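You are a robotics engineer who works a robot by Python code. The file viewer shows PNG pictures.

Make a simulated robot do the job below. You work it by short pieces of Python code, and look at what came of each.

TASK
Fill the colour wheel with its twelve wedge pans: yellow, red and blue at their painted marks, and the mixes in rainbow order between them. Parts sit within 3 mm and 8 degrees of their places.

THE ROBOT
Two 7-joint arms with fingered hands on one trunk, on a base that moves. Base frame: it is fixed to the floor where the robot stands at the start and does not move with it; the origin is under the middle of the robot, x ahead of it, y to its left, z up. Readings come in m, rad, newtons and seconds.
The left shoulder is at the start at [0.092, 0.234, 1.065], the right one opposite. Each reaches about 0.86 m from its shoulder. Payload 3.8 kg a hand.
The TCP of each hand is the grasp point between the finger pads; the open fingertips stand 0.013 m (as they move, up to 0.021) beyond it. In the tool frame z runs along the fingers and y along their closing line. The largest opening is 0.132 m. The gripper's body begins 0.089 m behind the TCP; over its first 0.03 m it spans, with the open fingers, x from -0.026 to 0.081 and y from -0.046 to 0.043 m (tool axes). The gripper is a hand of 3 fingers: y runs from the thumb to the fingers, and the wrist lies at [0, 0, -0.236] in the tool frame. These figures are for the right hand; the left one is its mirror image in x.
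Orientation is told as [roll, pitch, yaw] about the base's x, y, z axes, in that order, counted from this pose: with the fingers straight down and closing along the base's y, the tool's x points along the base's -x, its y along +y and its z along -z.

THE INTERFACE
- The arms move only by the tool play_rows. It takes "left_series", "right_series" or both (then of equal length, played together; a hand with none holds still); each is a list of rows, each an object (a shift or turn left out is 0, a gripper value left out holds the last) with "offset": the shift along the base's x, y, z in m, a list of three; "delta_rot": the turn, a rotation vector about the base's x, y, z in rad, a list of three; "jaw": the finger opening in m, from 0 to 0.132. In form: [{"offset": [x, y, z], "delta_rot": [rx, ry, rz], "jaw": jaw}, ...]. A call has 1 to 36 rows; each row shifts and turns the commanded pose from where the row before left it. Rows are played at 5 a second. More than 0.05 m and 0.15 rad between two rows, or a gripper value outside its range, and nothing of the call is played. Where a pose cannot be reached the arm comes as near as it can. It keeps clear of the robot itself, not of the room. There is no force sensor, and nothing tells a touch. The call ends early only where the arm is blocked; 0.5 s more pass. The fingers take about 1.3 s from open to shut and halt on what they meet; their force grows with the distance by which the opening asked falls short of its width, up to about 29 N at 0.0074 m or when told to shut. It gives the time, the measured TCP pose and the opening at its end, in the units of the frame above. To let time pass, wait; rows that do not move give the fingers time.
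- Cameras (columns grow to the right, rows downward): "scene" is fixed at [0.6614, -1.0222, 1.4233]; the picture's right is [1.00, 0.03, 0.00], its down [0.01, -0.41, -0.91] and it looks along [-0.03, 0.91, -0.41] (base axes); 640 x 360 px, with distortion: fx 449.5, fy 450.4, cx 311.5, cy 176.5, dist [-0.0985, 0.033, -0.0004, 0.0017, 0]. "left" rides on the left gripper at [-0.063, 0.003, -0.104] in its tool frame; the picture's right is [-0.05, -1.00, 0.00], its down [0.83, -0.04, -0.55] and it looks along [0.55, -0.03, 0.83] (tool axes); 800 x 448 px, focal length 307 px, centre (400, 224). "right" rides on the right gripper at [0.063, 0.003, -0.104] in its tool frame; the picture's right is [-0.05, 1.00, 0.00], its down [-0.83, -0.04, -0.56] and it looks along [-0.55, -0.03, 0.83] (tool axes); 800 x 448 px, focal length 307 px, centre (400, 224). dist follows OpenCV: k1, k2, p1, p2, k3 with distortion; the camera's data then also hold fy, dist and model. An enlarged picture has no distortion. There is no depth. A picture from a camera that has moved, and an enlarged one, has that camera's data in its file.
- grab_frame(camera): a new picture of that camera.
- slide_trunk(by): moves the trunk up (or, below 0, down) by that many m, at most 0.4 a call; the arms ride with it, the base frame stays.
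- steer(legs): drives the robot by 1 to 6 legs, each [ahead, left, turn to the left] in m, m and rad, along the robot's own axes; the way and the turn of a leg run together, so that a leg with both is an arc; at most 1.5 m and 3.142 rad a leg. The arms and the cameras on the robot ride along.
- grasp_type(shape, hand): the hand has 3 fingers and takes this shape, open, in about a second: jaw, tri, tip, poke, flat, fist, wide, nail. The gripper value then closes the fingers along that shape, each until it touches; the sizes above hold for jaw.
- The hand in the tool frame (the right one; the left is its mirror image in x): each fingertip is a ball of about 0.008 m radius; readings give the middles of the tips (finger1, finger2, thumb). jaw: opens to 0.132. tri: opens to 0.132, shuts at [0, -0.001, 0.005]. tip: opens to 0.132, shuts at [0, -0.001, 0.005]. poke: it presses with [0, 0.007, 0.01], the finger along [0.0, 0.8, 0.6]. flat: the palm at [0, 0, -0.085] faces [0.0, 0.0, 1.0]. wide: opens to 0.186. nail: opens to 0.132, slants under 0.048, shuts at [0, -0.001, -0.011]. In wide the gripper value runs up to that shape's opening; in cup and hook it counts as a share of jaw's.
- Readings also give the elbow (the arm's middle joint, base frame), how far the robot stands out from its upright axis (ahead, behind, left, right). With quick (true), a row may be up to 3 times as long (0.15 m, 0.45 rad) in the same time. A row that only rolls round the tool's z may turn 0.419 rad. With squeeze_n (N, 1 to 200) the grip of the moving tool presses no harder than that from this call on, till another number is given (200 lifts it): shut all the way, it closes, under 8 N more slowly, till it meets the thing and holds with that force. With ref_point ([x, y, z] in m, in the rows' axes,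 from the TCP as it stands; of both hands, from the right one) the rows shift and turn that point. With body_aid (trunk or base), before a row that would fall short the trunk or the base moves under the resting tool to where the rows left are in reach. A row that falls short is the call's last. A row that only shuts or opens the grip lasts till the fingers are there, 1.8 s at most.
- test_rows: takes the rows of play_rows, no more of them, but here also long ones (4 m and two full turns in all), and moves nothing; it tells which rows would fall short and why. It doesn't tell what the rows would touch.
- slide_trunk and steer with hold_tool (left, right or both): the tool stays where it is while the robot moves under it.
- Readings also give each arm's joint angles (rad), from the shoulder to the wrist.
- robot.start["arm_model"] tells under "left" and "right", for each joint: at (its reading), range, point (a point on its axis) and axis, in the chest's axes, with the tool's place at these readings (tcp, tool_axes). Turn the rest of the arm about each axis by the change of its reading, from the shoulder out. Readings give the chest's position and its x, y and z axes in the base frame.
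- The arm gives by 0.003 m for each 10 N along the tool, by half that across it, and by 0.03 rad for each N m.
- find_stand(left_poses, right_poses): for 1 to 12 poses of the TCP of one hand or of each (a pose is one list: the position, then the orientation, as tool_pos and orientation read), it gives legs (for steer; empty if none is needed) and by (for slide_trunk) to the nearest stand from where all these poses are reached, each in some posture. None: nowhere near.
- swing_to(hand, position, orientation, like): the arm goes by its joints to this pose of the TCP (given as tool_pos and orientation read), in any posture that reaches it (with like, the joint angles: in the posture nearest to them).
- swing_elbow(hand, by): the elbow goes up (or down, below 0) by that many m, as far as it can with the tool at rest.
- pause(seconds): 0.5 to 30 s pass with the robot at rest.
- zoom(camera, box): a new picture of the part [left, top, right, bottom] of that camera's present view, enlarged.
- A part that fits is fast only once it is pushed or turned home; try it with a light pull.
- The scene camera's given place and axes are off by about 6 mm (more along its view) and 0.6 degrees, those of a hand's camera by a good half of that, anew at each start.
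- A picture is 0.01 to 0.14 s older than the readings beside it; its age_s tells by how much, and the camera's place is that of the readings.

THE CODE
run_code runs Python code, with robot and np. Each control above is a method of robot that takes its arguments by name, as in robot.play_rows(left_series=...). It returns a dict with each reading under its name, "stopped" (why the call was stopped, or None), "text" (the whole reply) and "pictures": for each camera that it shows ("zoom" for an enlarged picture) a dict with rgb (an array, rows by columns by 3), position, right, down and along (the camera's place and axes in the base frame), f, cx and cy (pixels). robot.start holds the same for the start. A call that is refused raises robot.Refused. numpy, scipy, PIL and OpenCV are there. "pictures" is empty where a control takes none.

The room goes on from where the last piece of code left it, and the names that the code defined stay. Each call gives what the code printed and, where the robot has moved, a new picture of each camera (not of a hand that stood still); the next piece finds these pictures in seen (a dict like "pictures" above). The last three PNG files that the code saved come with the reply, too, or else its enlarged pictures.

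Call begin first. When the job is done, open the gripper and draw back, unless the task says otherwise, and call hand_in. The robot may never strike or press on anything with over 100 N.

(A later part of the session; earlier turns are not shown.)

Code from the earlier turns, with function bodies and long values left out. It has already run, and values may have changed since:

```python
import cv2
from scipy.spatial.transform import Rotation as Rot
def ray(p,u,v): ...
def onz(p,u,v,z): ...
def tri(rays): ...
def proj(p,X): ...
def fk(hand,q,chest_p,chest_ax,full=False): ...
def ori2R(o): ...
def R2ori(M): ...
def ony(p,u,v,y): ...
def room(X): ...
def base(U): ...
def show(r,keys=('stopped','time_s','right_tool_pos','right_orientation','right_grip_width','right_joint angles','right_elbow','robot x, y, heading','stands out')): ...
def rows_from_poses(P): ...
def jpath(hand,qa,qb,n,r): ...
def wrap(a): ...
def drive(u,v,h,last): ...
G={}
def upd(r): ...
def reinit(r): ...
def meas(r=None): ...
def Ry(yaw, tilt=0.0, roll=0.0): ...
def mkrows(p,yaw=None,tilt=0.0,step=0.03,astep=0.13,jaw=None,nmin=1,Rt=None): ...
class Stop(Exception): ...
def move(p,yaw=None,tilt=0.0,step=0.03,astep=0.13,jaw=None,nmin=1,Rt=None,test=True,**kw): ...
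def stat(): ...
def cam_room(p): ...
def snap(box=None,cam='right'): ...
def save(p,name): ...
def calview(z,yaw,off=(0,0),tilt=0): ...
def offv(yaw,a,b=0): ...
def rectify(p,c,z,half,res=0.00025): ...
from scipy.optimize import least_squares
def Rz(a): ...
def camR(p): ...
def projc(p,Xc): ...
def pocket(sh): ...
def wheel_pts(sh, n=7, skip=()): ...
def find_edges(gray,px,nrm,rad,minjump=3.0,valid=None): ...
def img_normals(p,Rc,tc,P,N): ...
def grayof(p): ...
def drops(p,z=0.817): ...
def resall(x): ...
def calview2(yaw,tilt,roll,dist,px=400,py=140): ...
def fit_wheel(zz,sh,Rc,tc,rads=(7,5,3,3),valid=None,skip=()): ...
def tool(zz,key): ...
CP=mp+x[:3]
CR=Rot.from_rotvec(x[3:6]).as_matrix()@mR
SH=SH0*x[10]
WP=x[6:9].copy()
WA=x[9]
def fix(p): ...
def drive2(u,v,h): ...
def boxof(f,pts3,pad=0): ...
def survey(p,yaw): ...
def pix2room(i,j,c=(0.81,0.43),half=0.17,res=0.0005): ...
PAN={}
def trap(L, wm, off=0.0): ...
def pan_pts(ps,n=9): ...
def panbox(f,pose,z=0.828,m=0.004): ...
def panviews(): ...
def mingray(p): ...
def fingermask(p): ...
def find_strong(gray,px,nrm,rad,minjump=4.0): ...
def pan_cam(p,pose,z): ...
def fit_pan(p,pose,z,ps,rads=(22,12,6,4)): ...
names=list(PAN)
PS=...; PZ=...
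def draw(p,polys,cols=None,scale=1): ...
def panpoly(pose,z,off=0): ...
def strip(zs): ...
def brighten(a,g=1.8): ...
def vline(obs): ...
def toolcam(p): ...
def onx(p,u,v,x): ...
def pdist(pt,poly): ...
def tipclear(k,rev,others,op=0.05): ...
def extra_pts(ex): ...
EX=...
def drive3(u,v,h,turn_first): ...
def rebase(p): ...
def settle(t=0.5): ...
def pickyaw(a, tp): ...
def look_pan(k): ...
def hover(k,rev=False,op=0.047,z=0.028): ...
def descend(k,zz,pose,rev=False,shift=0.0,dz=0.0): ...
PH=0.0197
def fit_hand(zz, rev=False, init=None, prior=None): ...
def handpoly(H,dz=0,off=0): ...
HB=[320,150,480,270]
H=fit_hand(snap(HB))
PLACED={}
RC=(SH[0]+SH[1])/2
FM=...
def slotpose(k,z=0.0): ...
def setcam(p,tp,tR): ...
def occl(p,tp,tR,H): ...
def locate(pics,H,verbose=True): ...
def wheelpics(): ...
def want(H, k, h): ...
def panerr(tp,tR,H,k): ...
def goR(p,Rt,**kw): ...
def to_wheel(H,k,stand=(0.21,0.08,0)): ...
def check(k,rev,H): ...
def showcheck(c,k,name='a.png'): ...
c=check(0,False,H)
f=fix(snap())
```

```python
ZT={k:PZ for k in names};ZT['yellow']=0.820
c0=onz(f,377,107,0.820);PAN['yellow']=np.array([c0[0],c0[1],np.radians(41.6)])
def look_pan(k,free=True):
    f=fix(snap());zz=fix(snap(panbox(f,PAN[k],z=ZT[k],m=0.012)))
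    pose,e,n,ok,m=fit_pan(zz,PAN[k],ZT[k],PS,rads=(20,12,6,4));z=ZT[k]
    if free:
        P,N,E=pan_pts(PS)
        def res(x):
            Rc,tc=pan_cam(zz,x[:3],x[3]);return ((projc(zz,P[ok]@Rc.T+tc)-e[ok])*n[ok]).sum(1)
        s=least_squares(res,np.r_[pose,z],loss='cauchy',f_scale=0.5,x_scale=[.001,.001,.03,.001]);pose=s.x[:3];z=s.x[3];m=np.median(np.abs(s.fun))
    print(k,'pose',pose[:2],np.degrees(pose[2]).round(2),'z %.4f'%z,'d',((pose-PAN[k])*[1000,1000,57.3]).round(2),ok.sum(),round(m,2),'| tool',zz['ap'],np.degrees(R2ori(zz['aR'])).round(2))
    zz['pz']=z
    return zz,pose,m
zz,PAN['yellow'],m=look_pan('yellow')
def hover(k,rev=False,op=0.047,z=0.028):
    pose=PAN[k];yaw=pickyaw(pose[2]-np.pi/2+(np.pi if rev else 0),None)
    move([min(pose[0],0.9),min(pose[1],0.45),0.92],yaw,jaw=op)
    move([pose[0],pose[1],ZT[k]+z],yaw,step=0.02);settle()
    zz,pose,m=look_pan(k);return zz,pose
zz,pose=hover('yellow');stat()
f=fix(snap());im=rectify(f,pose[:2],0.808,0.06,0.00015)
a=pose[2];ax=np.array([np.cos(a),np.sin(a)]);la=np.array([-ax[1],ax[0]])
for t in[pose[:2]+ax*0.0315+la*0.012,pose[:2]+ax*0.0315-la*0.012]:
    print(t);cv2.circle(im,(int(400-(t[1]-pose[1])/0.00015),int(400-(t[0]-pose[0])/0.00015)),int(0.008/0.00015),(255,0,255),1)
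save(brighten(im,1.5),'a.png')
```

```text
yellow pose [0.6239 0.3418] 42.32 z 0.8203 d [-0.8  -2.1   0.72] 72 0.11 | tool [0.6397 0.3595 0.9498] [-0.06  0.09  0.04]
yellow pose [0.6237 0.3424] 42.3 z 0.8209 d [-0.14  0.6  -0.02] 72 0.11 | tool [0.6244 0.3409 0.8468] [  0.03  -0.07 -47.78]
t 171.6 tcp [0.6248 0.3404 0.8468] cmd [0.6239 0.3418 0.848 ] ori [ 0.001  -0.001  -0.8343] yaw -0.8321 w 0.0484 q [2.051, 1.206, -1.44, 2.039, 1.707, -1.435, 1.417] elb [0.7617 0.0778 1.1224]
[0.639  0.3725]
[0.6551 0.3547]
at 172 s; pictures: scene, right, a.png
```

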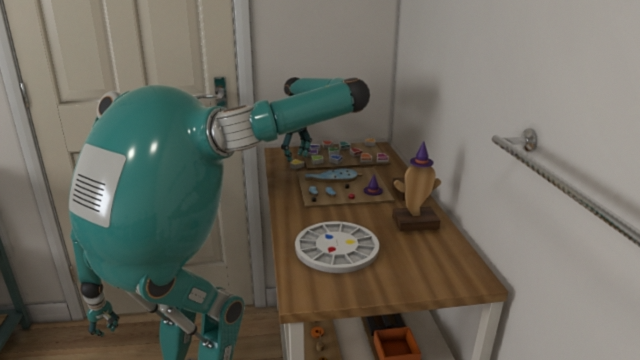

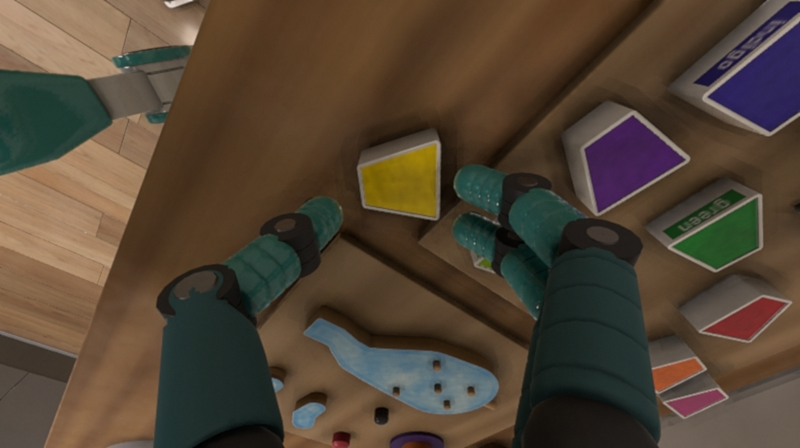

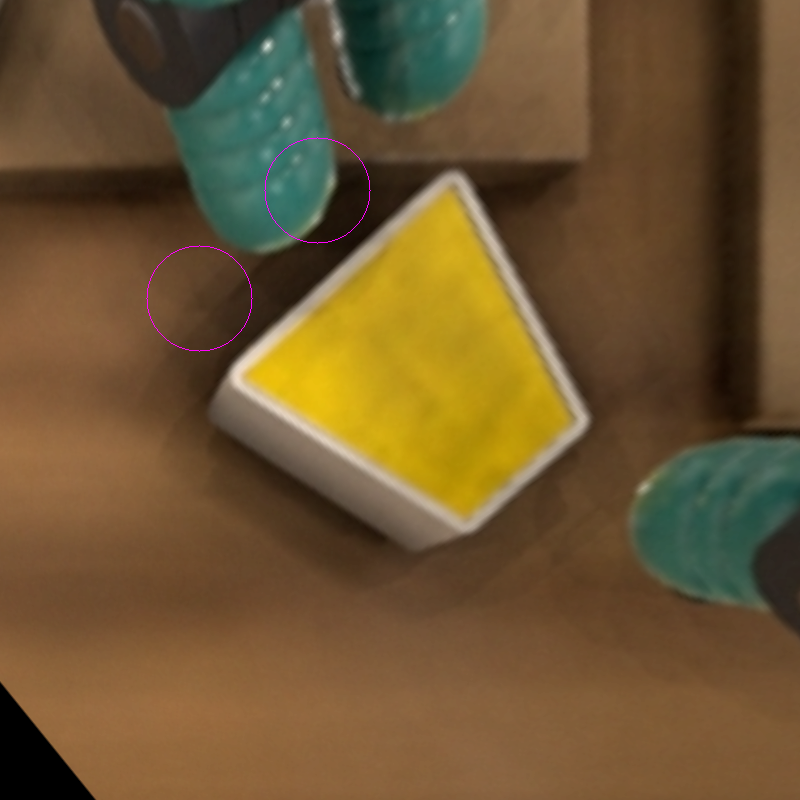

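```python
def descend(k,zz,pose,rev=False,shift=0.0,dz=0.0):
    PAN[k]=pose;rebase(zz)
    a=pose[2]+(np.pi if rev else 0);yaw=G['yaw']+wrap(a-np.pi/2-G['yaw'])
    t=np.r_[pose[:2]+shift*np.array([np.cos(a),np.sin(a)]),zz['pz']+dz]
    move(t+[0,0,0.02],yaw,step=0.01);move(t,yaw,step=0.007);settle()
    return fit_hand(snap(HB),rev)
def grip(n=8):
    r=upd(robot.play_rows(right_series=[{'jaw':0.0},{},{}],squeeze_n=n));print('  grip',r['right_grip_width'],r['right_fingertips'],r['stopped']);return r
H=descend('yellow',zz,pose,shift=-0.0015,dz=0.001)
grip(8);H=fit_hand(snap(HB))
move(G['p']+[0,0,0.003]);move(G['p']+[-0.025,0.03,0],step=0.01);H=fit_hand(snap(HB))
for i in range(4):
    r=settle(2.0);print(r['right_grip_width'],r['right_fingertips']);H=fit_hand(snap(HB))
save(draw(H['p'],[handpoly(H)]),'a.png')
```

```text
in hand mm [-0.62  1.57  1.74] deg [ 0.08 -0.06 -0.07] 120 0.09
  grip 0.0359 [[0.0123, 0.0248, 0.0048], [-0.0115, 0.0248, 0.0051], [0.0002, -0.0273, 0.0047]] None
  in hand mm [-0.68 -0.79  1.75] deg [ 0.34 -0.19  0.02] 100 0.09
  in hand mm [-0.66 -0.78  1.81] deg [ 0.63 -0.16  0.03] 101 0.07
0.0359 [[0.0123, 0.0248, 0.0048], [-0.0115, 0.0248, 0.0051], [0.0002, -0.0273, 0.0047]]
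  in hand mm [-0.66 -0.78  1.81] deg [ 0.62 -0.15  0.03] 100 0.08
0.0359 [[0.0123, 0.0248, 0.0048], [-0.0115, 0.0248, 0.0051], [0.0002, -0.0273, 0.0047]]
  in hand mm [-0.66 -0.78  1.81] deg [ 0.63 -0.16  0.03] 101 0.07
0.0359 [[0.0123, 0.0248, 0.0048], [-0.0115, 0.0248, 0.0051], [0.0002, -0.0273, 0.0047]]
  in hand mm [-0.66 -0.78  1.81] deg [ 0.63 -0.16  0.03] 101 0.08
0.0359 [[0.0123, 0.0248, 0.0048], [-0.0115, 0.0248, 0.0051], [0.0002, -0.0273, 0.0047]]
  in hand mm [-0.67 -0.78  1.82] deg [ 0.63 -0.17  0.03] 102 0.08
at 185 s; pictures: scene, right, a.png
```

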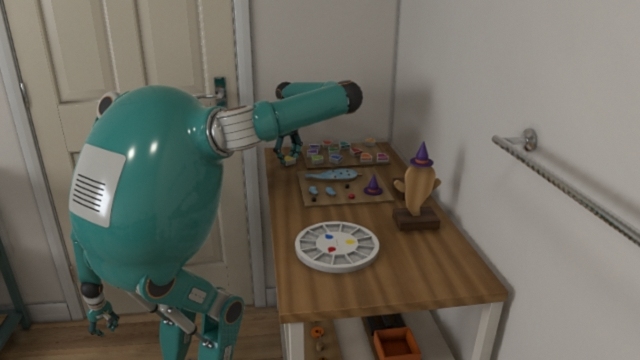

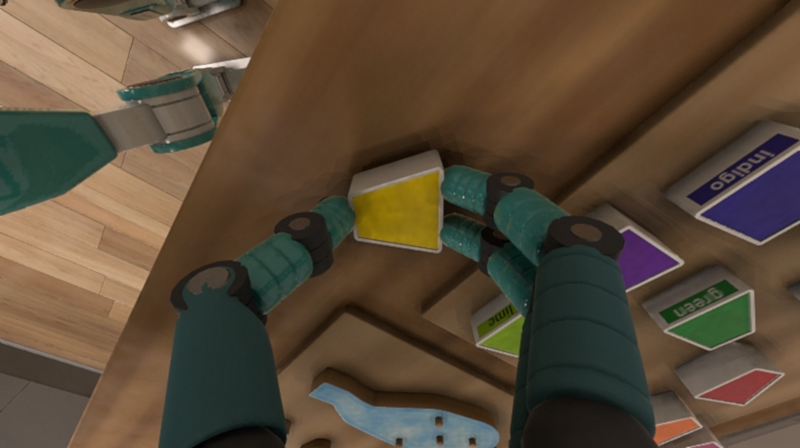

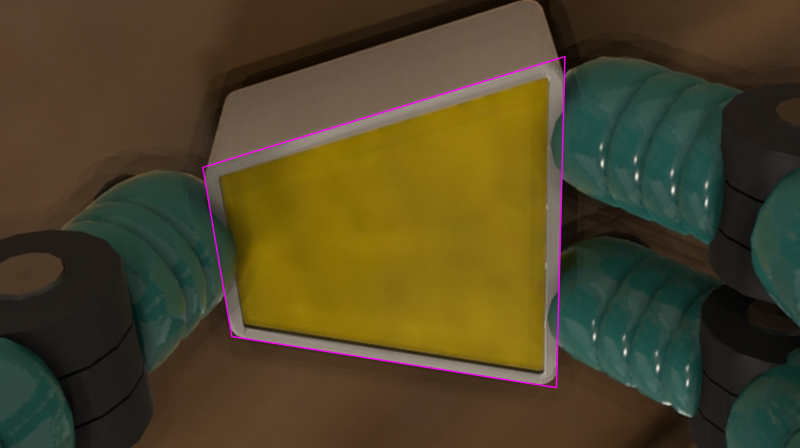

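```python
p0=G['p'].copy()
r=move(p0+[-0.0,0.06,0.0],step=0.03);print(r['right_grip_width']);H=fit_hand(snap(HB))
r=move(p0,step=0.03);print(r['right_grip_width']);H=fit_hand(snap(HB))
r=move(p0+[0,0,0.004],step=0.03)
r=drive3(0.19,0.10,50,False);print(r['right_grip_width'],r['right_fingertips']);H=fit_hand(snap(HB));stat()
```

```text
0.0359
  in hand mm [-0.66 -0.78  1.83] deg [ 0.66 -0.17  0.04] 101 0.08
0.0358
  in hand mm [-0.67 -0.77  1.83] deg [ 0.68 -0.17  0.04] 101 0.07
0.0358 [[0.0123, 0.0248, 0.0048], [-0.0115, 0.0248, 0.0051], [0.0002, -0.0273, 0.0047]]
  in hand mm [-0.67 -0.77  1.84] deg [ 0.7  -0.2   0.04] 101 0.1
t 187.9 tcp [0.5749 0.3906 0.8284] cmd [0.5749 0.3906 0.8284] ori [-0.001  -0.003  -0.8333] yaw -0.8333 w 0.0358 q [2.049, 1.07, -1.459, 1.97, 1.674, -1.415, 1.484] elb [0.7286 0.1393 1.1096]
at 188 s; pictures: scene, right, left, 383_zoom.png, 386_zoom.png, 390_zoom.png
```

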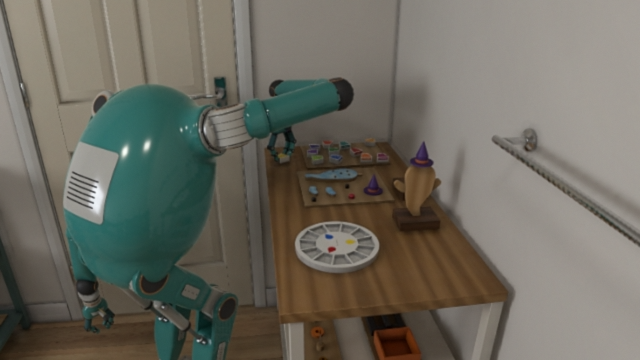

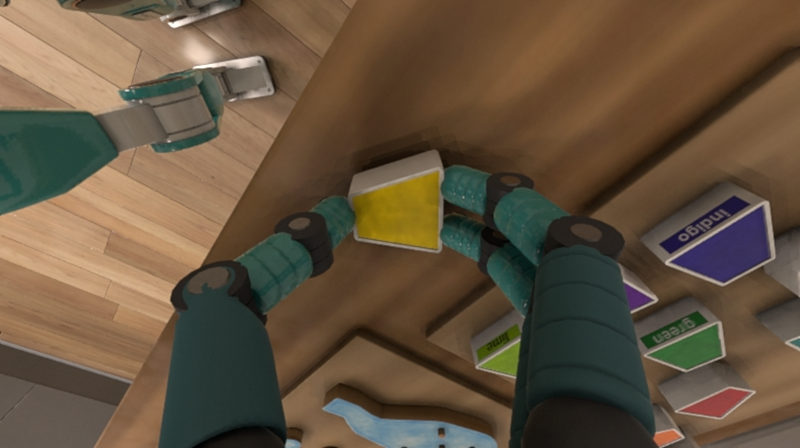

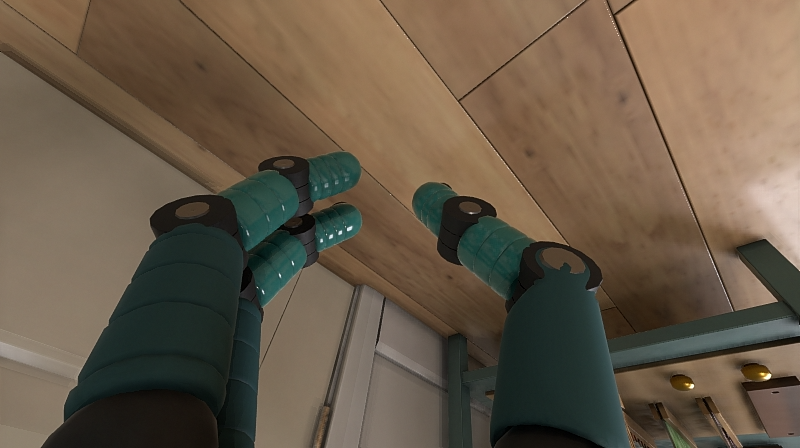

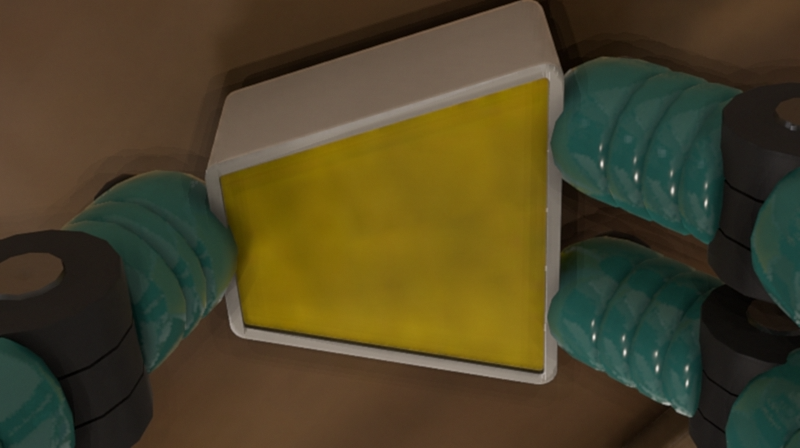

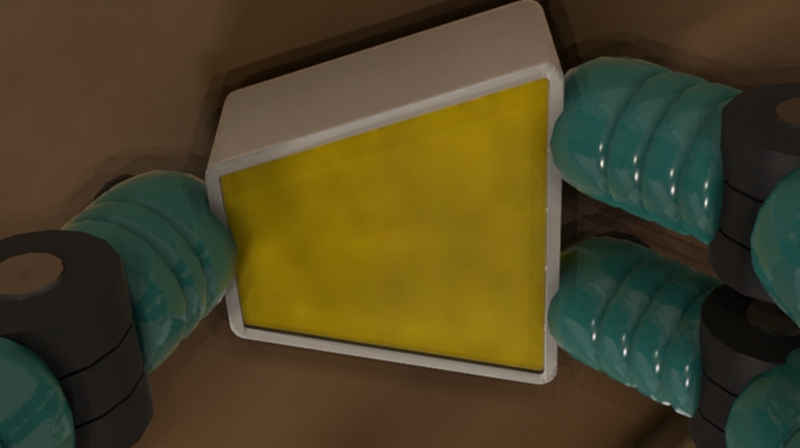

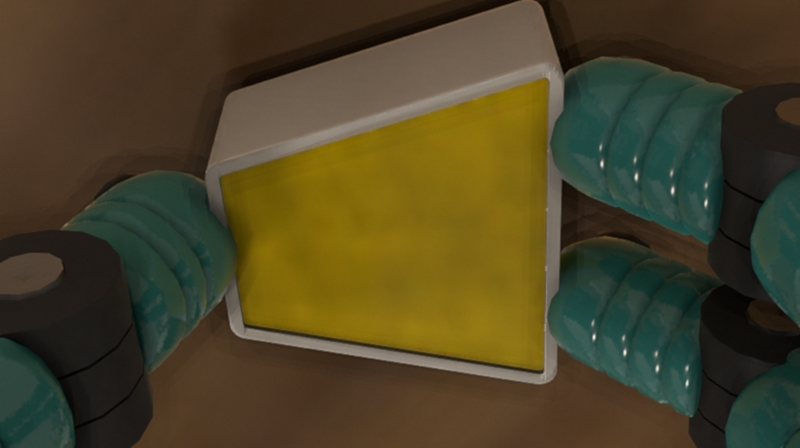

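```python
move([0.59,0.39,0.8275],step=0.01);move([0.59,0.39,0.8222],step=0.003);settle()
r=upd(robot.play_rows(right_series=[{'jaw':0.047},{},{}]))
H=fit_hand(snap(HB))
def align(H,dz):
    # shift the open hand so that the pan's top middle lies at (0,-0.0005,dz) in the tool frame
    d=G['R']@(H['t']-[0,-0.0005,dz]);move(G['p']+d,step=0.004);settle()
align(H,-0.0025);H=fit_hand(snap(HB))
grip(8);H=fit_hand(snap(HB))
move(G['p']+[0,0,0.006],step=0.003);p0=G['p'].copy();H=fit_hand(snap(HB))
for i in range(2):
    r=move([0.575,0.12,p0[2]],step=0.04);print(r['right_grip_width']);H=fit_hand(snap(HB))
    r=move(p0,step=0.04);print(r['right_grip_width'],r['right_fingertips']);H=fit_hand(snap(HB))
save(draw(H['p'],[handpoly(H)]),'a.png');stat()
```

```text
in hand mm [-0.55 -1.03  1.79] deg [ 0.13 -0.08  0.03] 120 0.1
  in hand mm [-0.72 -0.98 -1.95] deg [ 0.1  -0.07  0.02] 120 0.1
  grip 0.0356 [[0.0121, 0.0257, 0.0052], [-0.0113, 0.025, 0.0048], [0.0002, -0.0256, 0.0043]] None
  in hand mm [-0.67 -0.25 -2.33] deg [ 0.46 -0.1  -0.03] 116 0.07
  in hand mm [-0.68 -0.25 -2.32] deg [ 0.46 -0.11 -0.03] 116 0.06
Traceback (most recent call last):
  File "code40", line 11, in <module>
    r=move([0.575,0.12,p0[2]],step=0.04);print(r['right_grip_width']);H=fit_hand(snap(HB))
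  File "code12", line 31, in move
    if not t.startswith('every row is in reach'): raise Stop(t)
                                                  ^^^^^^^^^^^^^
Stop: right hand would fall short: row 5, 6, 7 (row 5: joint 4, 6 at its end (1 is at the shoulder); short by 0.011 m and 0.0 rad; the last pose is in reach with the trunk moved by 0.1 m; with body_aid the robot looks for a place from which the rows are in reach)
right fingertips at the last pose, as now bent (base frame): [[0.556, 0.234, 0.82], [0.575, 0.219, 0.82], [0.533, 0.187, 0.821]]
at 195 s; pictures: scene, right, 402_zoom.png, 404_zoom.png, 407_zoom.png
```

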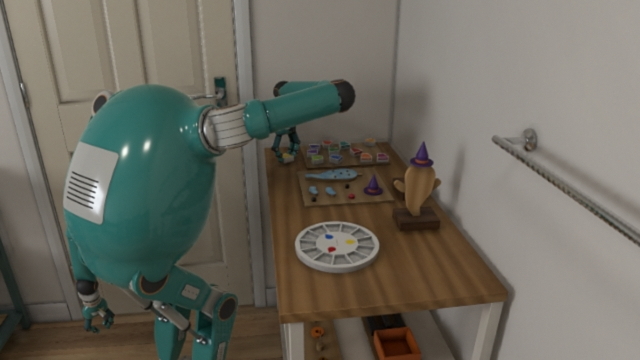

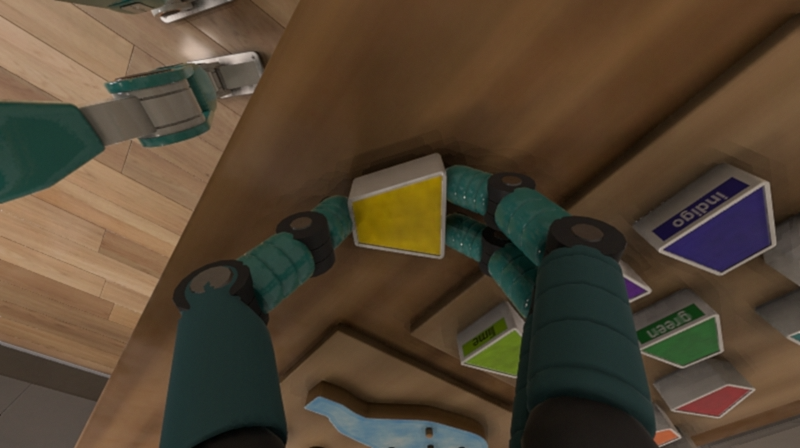

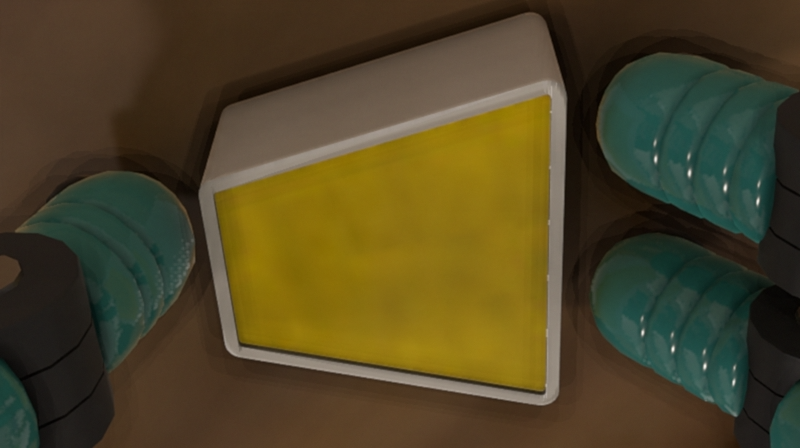

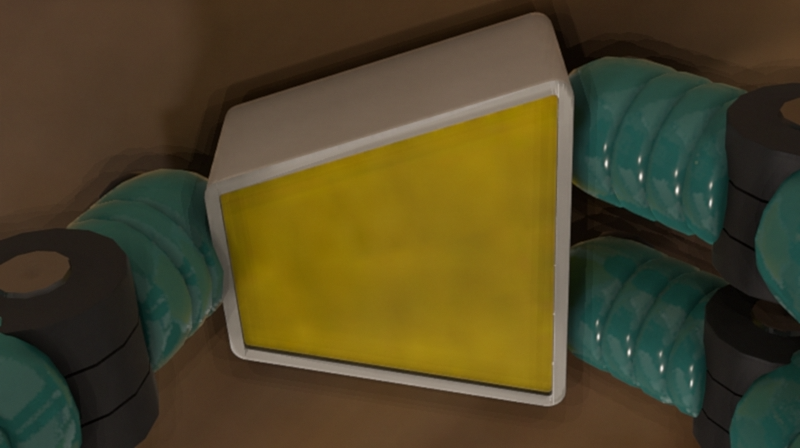

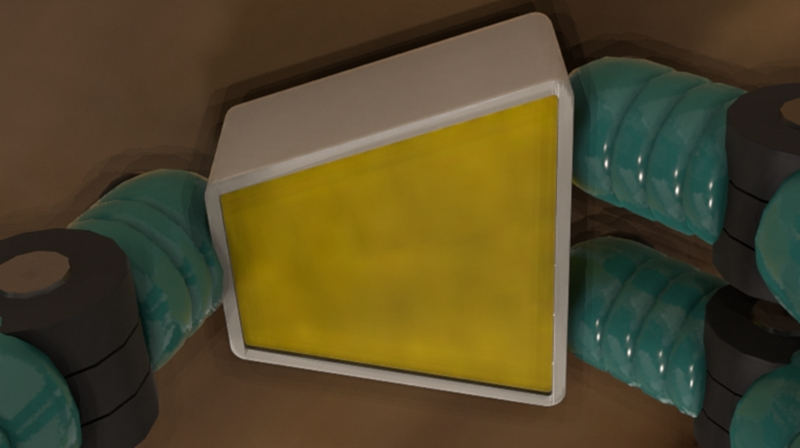

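```python
def held(H,rev=False,tag=''):
    w=G['r']['right_grip_width'];print(tag,'w',w,end=' ')
    if w<0.028: raise Stop('lost the pan')
    return fit_hand(snap(HB),rev,H['x'])
move([G['p'][0],G['p'][1],0.865],step=0.012);H=held(H,tag='up')
move([0.69,0.30,0.865],step=0.02);H=held(H,tag='carry')
drive3(0.20,0.09,0,False);H=held(H,tag='drive');stat()
p,Rt=want(H,0,0.012);y=pickyaw(R2ori(Rt)[2],None)
move([p[0],p[1],0.865],y,step=0.02,astep=0.1);H=held(H,tag='over')
move(p,y,Rt=Rt,step=0.01);settle();stat()
c=check(0,False,H);showcheck(c,0)
```

```text
up w 0.0356   in hand mm [-0.67 -0.25 -2.31] deg [ 0.46 -0.18 -0.04] 116 0.13
carry w 0.0356   in hand mm [-0.64 -0.23 -2.38] deg [ 0.39 -0.09 -0.09] 116 0.12
drive w 0.0356   in hand mm [-0.64 -0.11 -2.47] deg [ 0.57 -0.26 -0.02] 108 0.23
t 201.3 tcp [ 0.6668 -0.1765  0.8666] cmd [ 0.6668 -0.1765  0.8666] ori [-0.001   0.001  -1.7213] yaw -1.7213 w 0.0356 q [1.99, 1.487, -1.391, 2.023, 1.752, -1.471, 1.122] elb [ 0.475  -0.4079  1.1269]
over w 0.0356   in hand mm [-0.58 -0.11 -2.55] deg [ 0.46 -0.12  0.01] 105 0.22
t 204.2 tcp [ 0.7479 -0.1821  0.8452] cmd [ 0.7485 -0.1822  0.8448] ori [ 0.004   0.002  -1.6103] yaw -1.6133 w 0.0356 q [1.937, 1.307, -1.381, 1.676, 1.702, -1.477, 0.836] elb [ 0.5187 -0.3756  1.1017]
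  in hand mm [-0.59 -0.11 -2.53] deg [ 0.46 -0.17 -0.02] 111 0.24
  vision-reading mm [0.01 0.24 0.09] deg [-0.02  0.01 -0.01] [230, 75, 98] 0.28
  pan bottom vs pocket: radial 0.33 tang 0.23 height 11.94 mm tilt/yaw deg [-0.11  0.12  0.15]
at 204 s; pictures: scene, right, left, a.png
```

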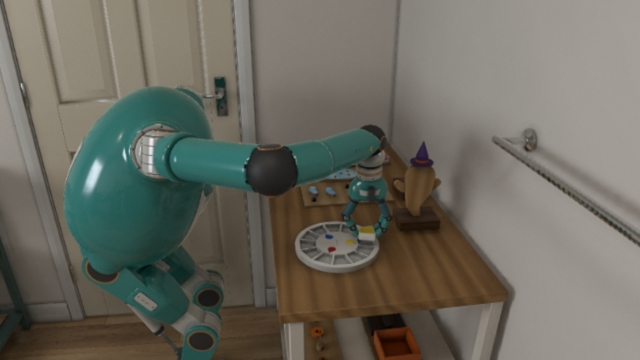

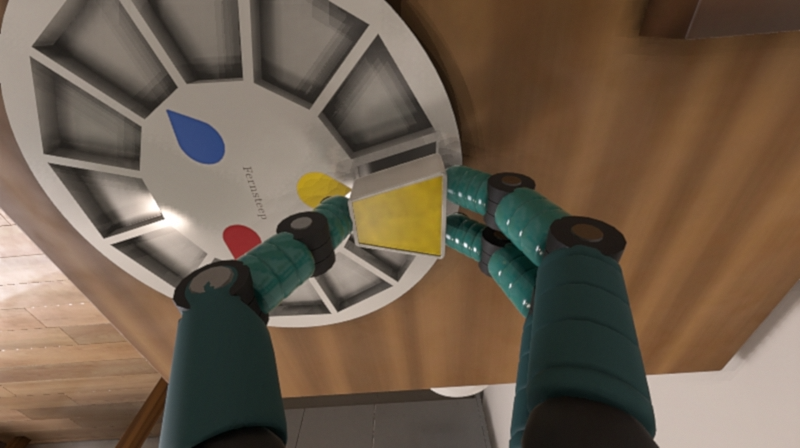

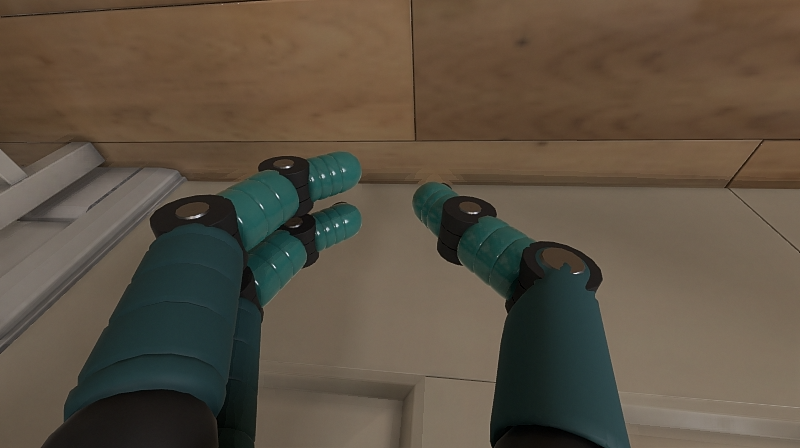

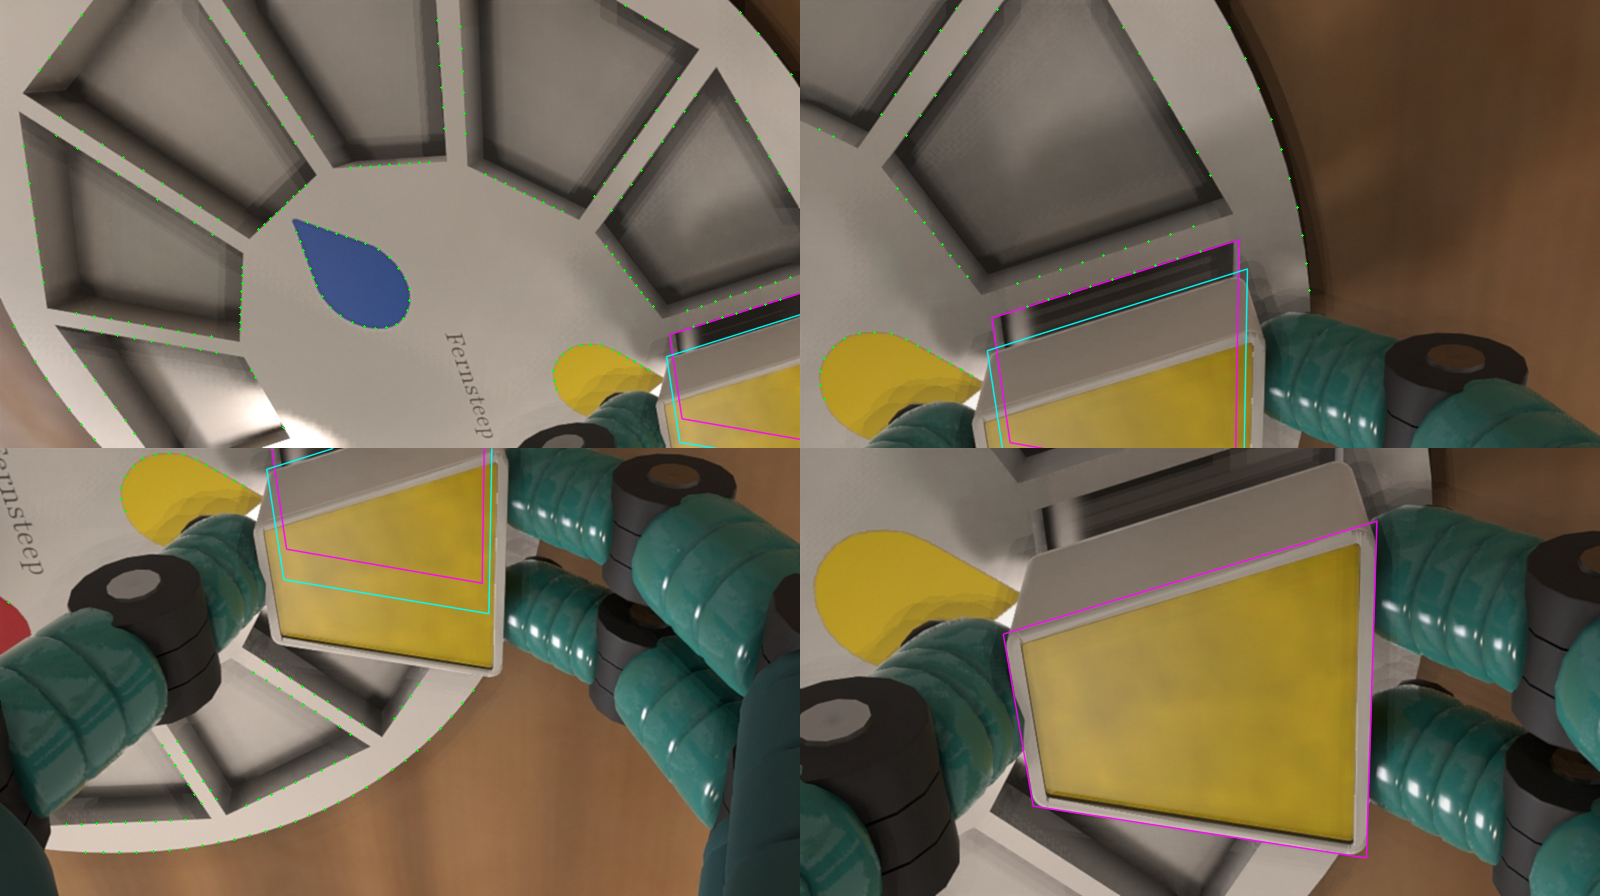

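```python
def mkH(x,rev=False):
    Rn=np.array([[0,1,0],[1,0,0],[0,0,-1.]])
    if rev: Rn=Rn@Rz(np.pi)
    x=np.array(x);return dict(x=x,t=x[:3],R=Rot.from_rotvec(x[3:]).as_matrix()@Rn)
def check(k,rev,H):
    Hn=fit_hand(snap(HB),rev,H['x']);dx=Hn['x']-H['x']
    slip=np.abs(dx[:2]).max()>0.0004 or abs(dx[2])>0.0006 or np.abs(dx[3:]).max()>0.012
    Hu=Hn if slip else dict(H,p=Hn['p'])
    if slip: print('  IN-HAND POSE CHANGED')
    pics=wheelpics();tp,tR,m,D=locate(pics,Hu);d,a=panerr(tp,tR,Hu,k)
    return dict(H=Hu,pics=pics,tp=tp,tR=tR,m=m,D=D,d=d,a=a,slip=slip)
def correct(c,k,h,step=0.005):
    G['p']=c['tp'].copy();G['R']=c['tR'].copy();G['yaw']+=wrap(R2ori(G['R'])[2]-G['yaw'])
    p,Rt=want(c['H'],k,h);goR(p,Rt,step=step);settle()
H=mkH(np.r_[-0.00066,-0.00024,-0.00233,np.radians([0.44,-0.12,-0.04])])
c=check(0,False,H)
for i in range(3):
    correct(c,0,0.002);c=check(0,False,H)
    if np.abs(c['d'][:2]).max()<0.0002 and abs(c['a'][2])<0.005: break
showcheck(c,0)
```

```text
in hand mm [-0.59 -0.11 -2.53] deg [ 0.46 -0.16 -0.02] 111 0.23
  vision-reading mm [0.01 0.25 0.09] deg [-0.02  0.02 -0.01] [230, 74, 98] 0.28
  pan bottom vs pocket: radial 0.21 tang 0.18 height 11.74 mm tilt/yaw deg [-0.06  0.1   0.17]
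  in hand mm [-0.57 -0.1  -2.54] deg [ 0.51 -0.17  0.03] 109 0.22
  vision-reading mm [-0.55  0.83  0.24] deg [ 0.03  0.04 -0.03] [202, 64, 100] 0.26
  pan bottom vs pocket: radial -0.01 tang -0.65 height 1.94 mm tilt/yaw deg [ 0.   -0.46  0.13]
  in hand mm [-0.59 -0.11 -2.53] deg [ 0.48 -0.15  0.02] 110 0.21
  vision-reading mm [-1.   -0.6   0.19] deg [-0.    0.02 -0.03] [197, 53, 101] 0.25
  pan bottom vs pocket: radial -0.17 tang 0.47 height 1.81 mm tilt/yaw deg [0.03 0.07 0.14]
  in hand mm [-0.59 -0.11 -2.53] deg [ 0.49 -0.15  0.02] 110 0.22
  vision-reading mm [0.15 0.14 0.65] deg [0.09 0.03 0.05] [211, 70, 101] 0.27
  pan bottom vs pocket: radial -0.25 tang -0.60 height 2.82 mm tilt/yaw deg [ 0.02  0.03 -0.35]
at 207 s; pictures: scene, right, a.png
```

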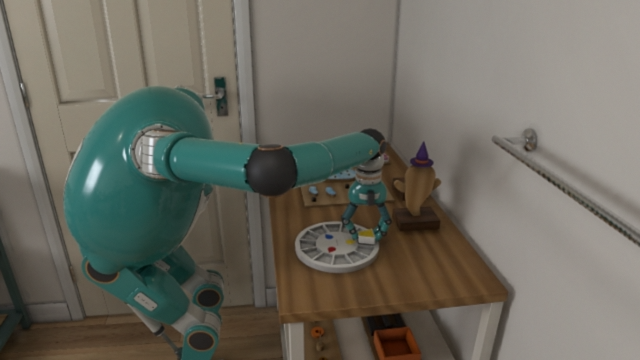

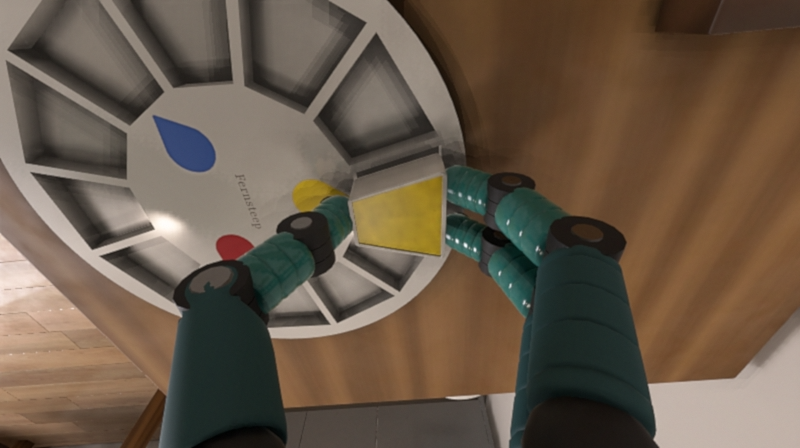

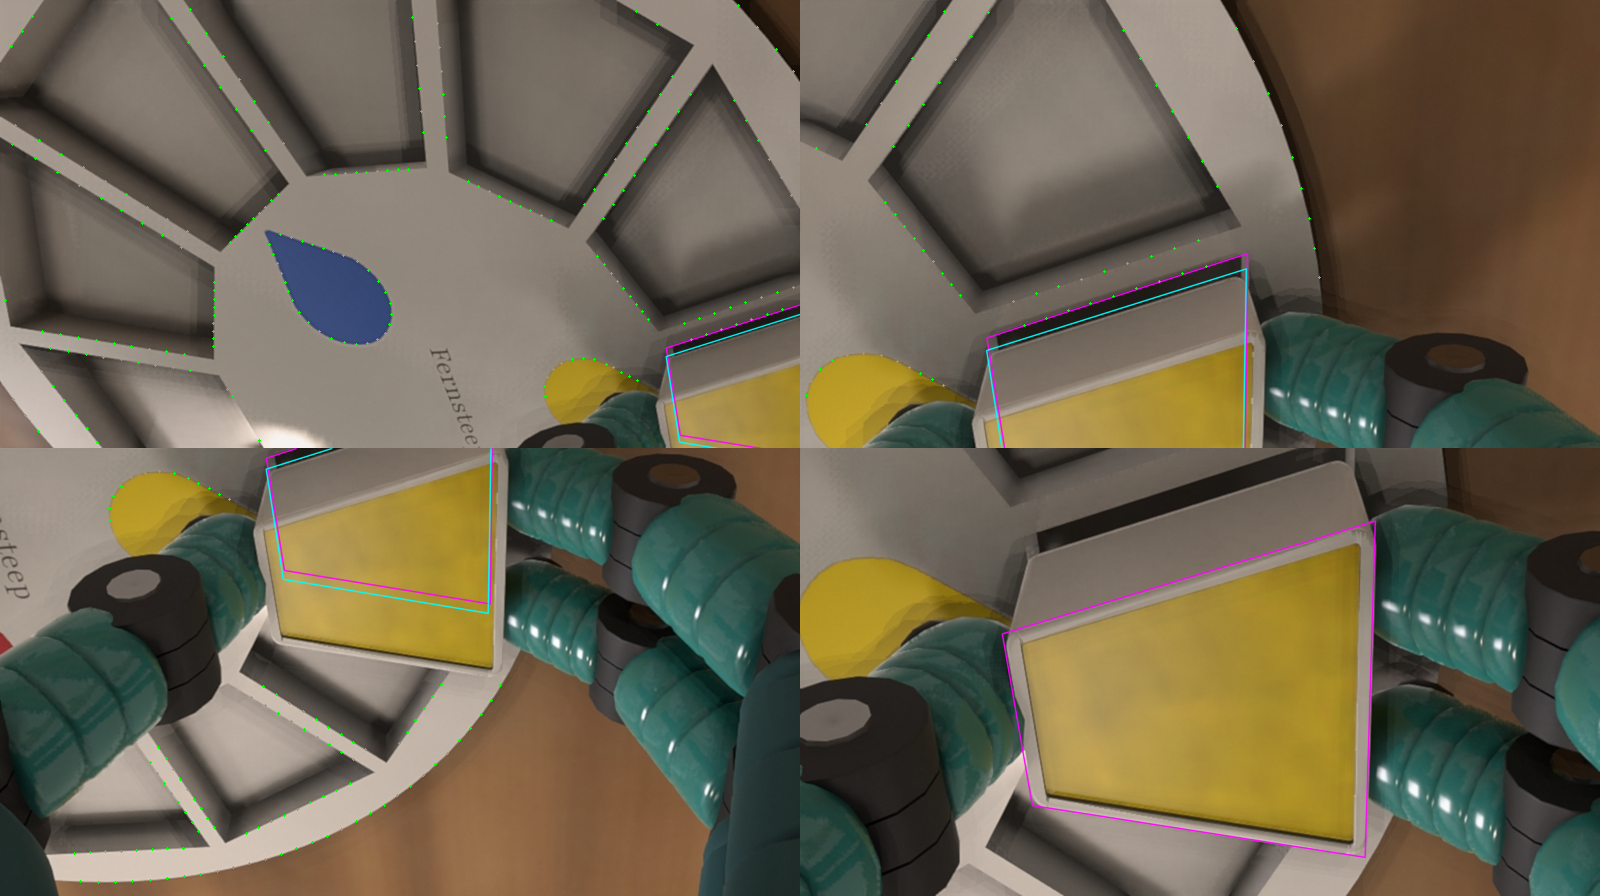

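```python
def quick(k,H):
    pics=wheelpics();tp,tR,m,D=locate(pics,H,False);return panerr(tp,tR,H,k)
print('zero moves')
for i in range(2):
    upd(robot.play_rows(right_series=[{}]));quick(0,H)
print('up');move(G['p']+[0,0,0.008],Rt=G['R']);quick(0,H)
for i in range(5):
    move(G['p']+[0,0,-0.0017],Rt=G['R']);quick(0,H)
print('sideways')
for d in(0.0004,0.0004,0.0004,-0.0004,-0.0004,-0.0004):
    move(G['p']+[0,d,0],Rt=G['R']);quick(0,H)
save(seen['scene']['rgb'][:10,:10],'a.png')
```

```text
zero moves
  pan bottom vs pocket: radial -0.25 tang -0.56 height 2.82 mm tilt/yaw deg [ 0.04  0.02 -0.34]
  pan bottom vs pocket: radial -0.27 tang -0.52 height 2.78 mm tilt/yaw deg [ 0.04  0.02 -0.34]
up
  pan bottom vs pocket: radial -0.43 tang -0.35 height 10.68 mm tilt/yaw deg [ 0.03  0.02 -0.34]
  pan bottom vs pocket: radial -0.31 tang -0.58 height 9.30 mm tilt/yaw deg [-0.01  0.05 -0.35]
  pan bottom vs pocket: radial -0.35 tang -0.71 height 6.80 mm tilt/yaw deg [-0.01  0.06 -0.34]
  pan bottom vs pocket: radial -0.32 tang -0.08 height 5.15 mm tilt/yaw deg [ 0.01  0.05 -0.33]
  pan bottom vs pocket: radial -0.28 tang -0.18 height 2.78 mm tilt/yaw deg [ 0.02  0.05 -0.35]
  pan bottom vs pocket: radial -0.30 tang -0.13 height 1.75 mm tilt/yaw deg [ 0.03  0.05 -0.35]
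sideways
  pan bottom vs pocket: radial -0.34 tang 0.91 height 1.28 mm tilt/yaw deg [ 0.01  0.1  -0.34]
  pan bottom vs pocket: radial -0.22 tang 0.92 height 1.38 mm tilt/yaw deg [ 0.    0.08 -0.35]
  pan bottom vs pocket: radial -0.19 tang 0.94 height 1.41 mm tilt/yaw deg [ 0.    0.08 -0.35]
  pan bottom vs pocket: radial -0.21 tang 0.91 height 1.42 mm tilt/yaw deg [ 0.    0.08 -0.35]
  pan bottom vs pocket: radial -0.25 tang -0.14 height 1.43 mm tilt/yaw deg [ 0.01  0.06 -0.35]
  pan bottom vs pocket: radial -0.27 tang -0.14 height 1.38 mm tilt/yaw deg [ 0.03  0.05 -0.34]
at 214 s; pictures: scene, a.png
```

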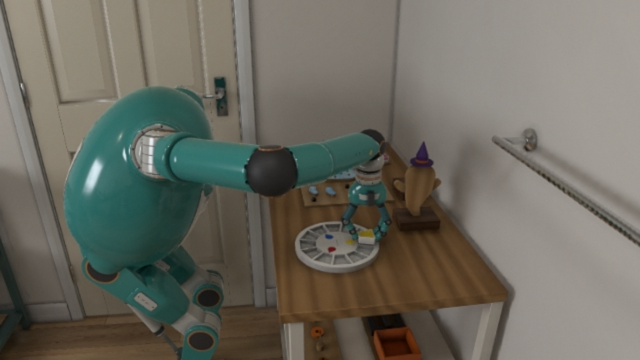

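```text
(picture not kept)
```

```python
move(G['p']+[0,0,-0.0046],Rt=G['R'],step=0.0012);settle()
c=check(0,False,H);showcheck(c,0);save(snap([335,215,395,255],'scene'),'b.png')
```

```text
in hand mm [-0.6  -0.11 -2.51] deg [ 0.5  -0.13  0.01] 108 0.19
  vision-reading mm [ 0.16 -0.26 -1.1 ] deg [0.1  0.02 0.07] [178, 46, 87] 0.25
  pan bottom vs pocket: radial -0.18 tang -0.03 height -2.62 mm tilt/yaw deg [ 0.02  0.06 -0.33]
at 215 s; pictures: scene, right, a.png, b.png
```

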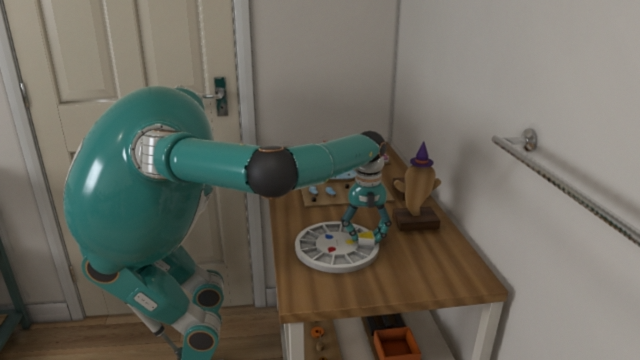

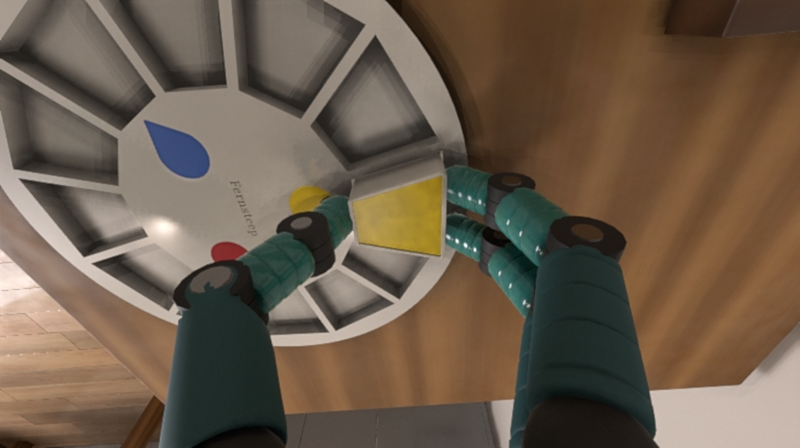

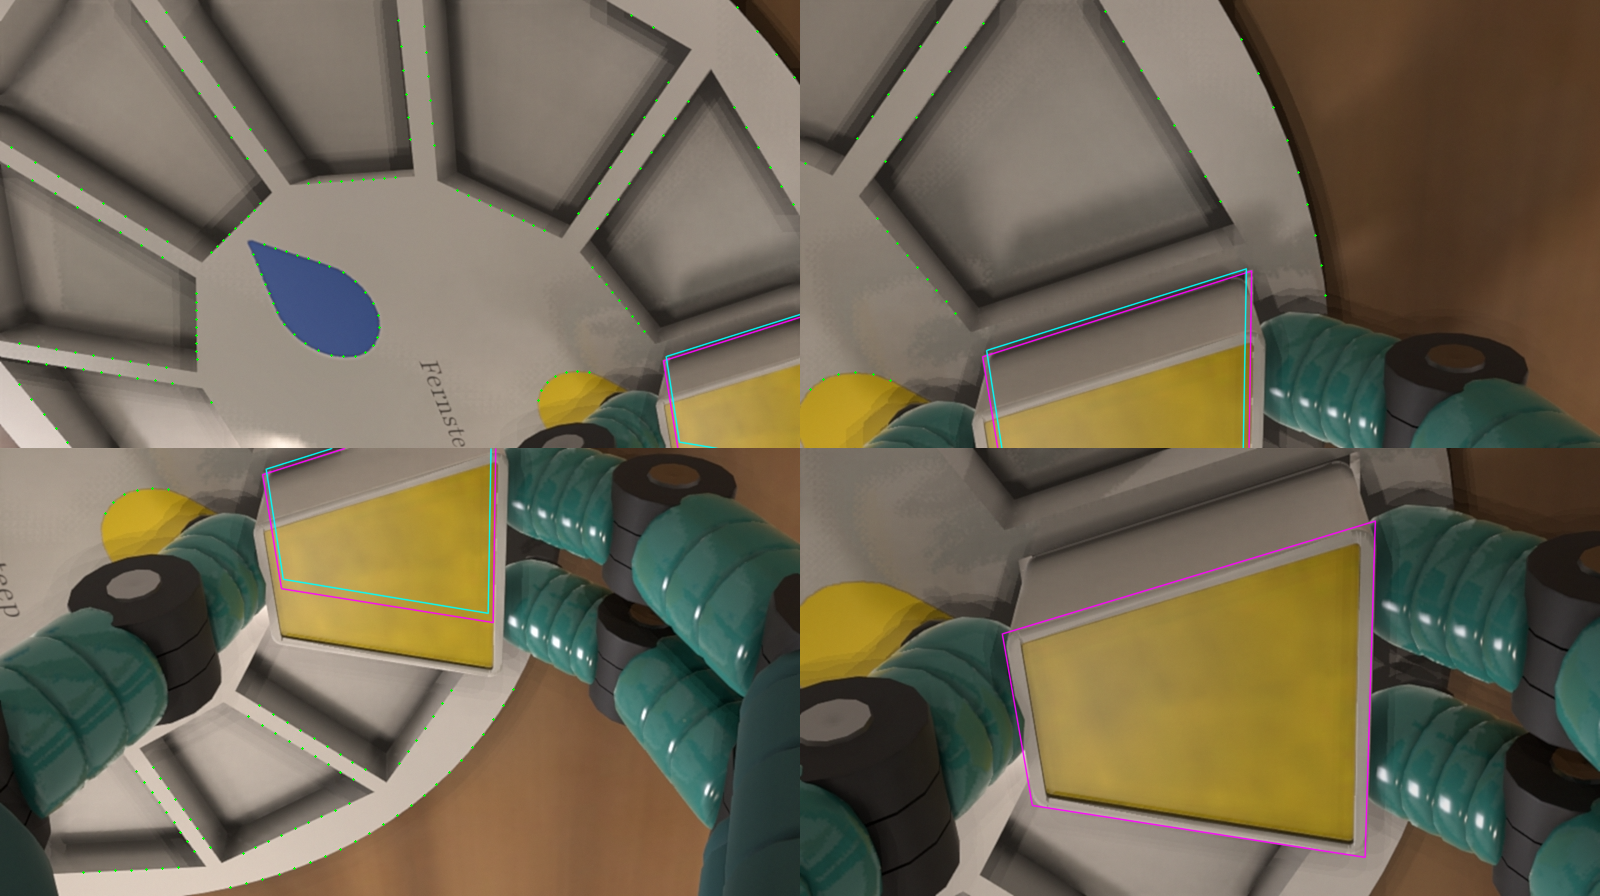

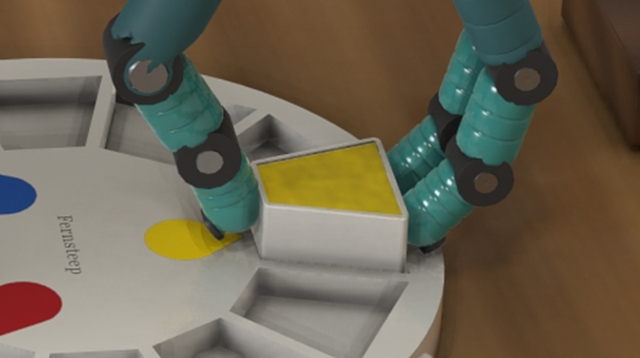

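```python
def release():
    upd(robot.play_rows(right_series=[{'jaw':0.037},{'jaw':0.041},{'jaw':0.046},{}]));settle()
def seat(k,rev,H):
    x=H['x'].copy();best=None
    zz=snap([320,135,480,255])
    for dz in(0.005,0.002):
        x0=x.copy();x0[2]+=dz;Hn=fit_hand(zz,rev,x0)
        if best is None or Hn['m']<best['m']: best=Hn
    pics=wheelpics();tp,tR,m,D=locate(pics,best);d,a=panerr(tp,tR,best,k)
    return dict(H=best,pics=pics,tp=tp,tR=tR,m=m,D=D,d=d,a=a)
release();c=seat(0,False,H);showcheck(c,0);save(snap([335,215,395,255],'scene'),'b.png')
```

```text
in hand mm [ 2.07 -0.83 -0.25] deg [-0.94  4.23 -1.02] 103 0.39
  in hand mm [ 2.07 -0.83 -0.25] deg [-0.94  4.23 -1.02] 103 0.39
  vision-reading mm [ 0.17 -0.22 -1.09] deg [0.09 0.02 0.06] [179, 46, 92] 0.24
  pan bottom vs pocket: radial -0.26 tang 4.14 height -4.47 mm tilt/yaw deg [ 4.35 -1.34  0.65]
at 217 s; pictures: scene, right, a.png, b.png
```

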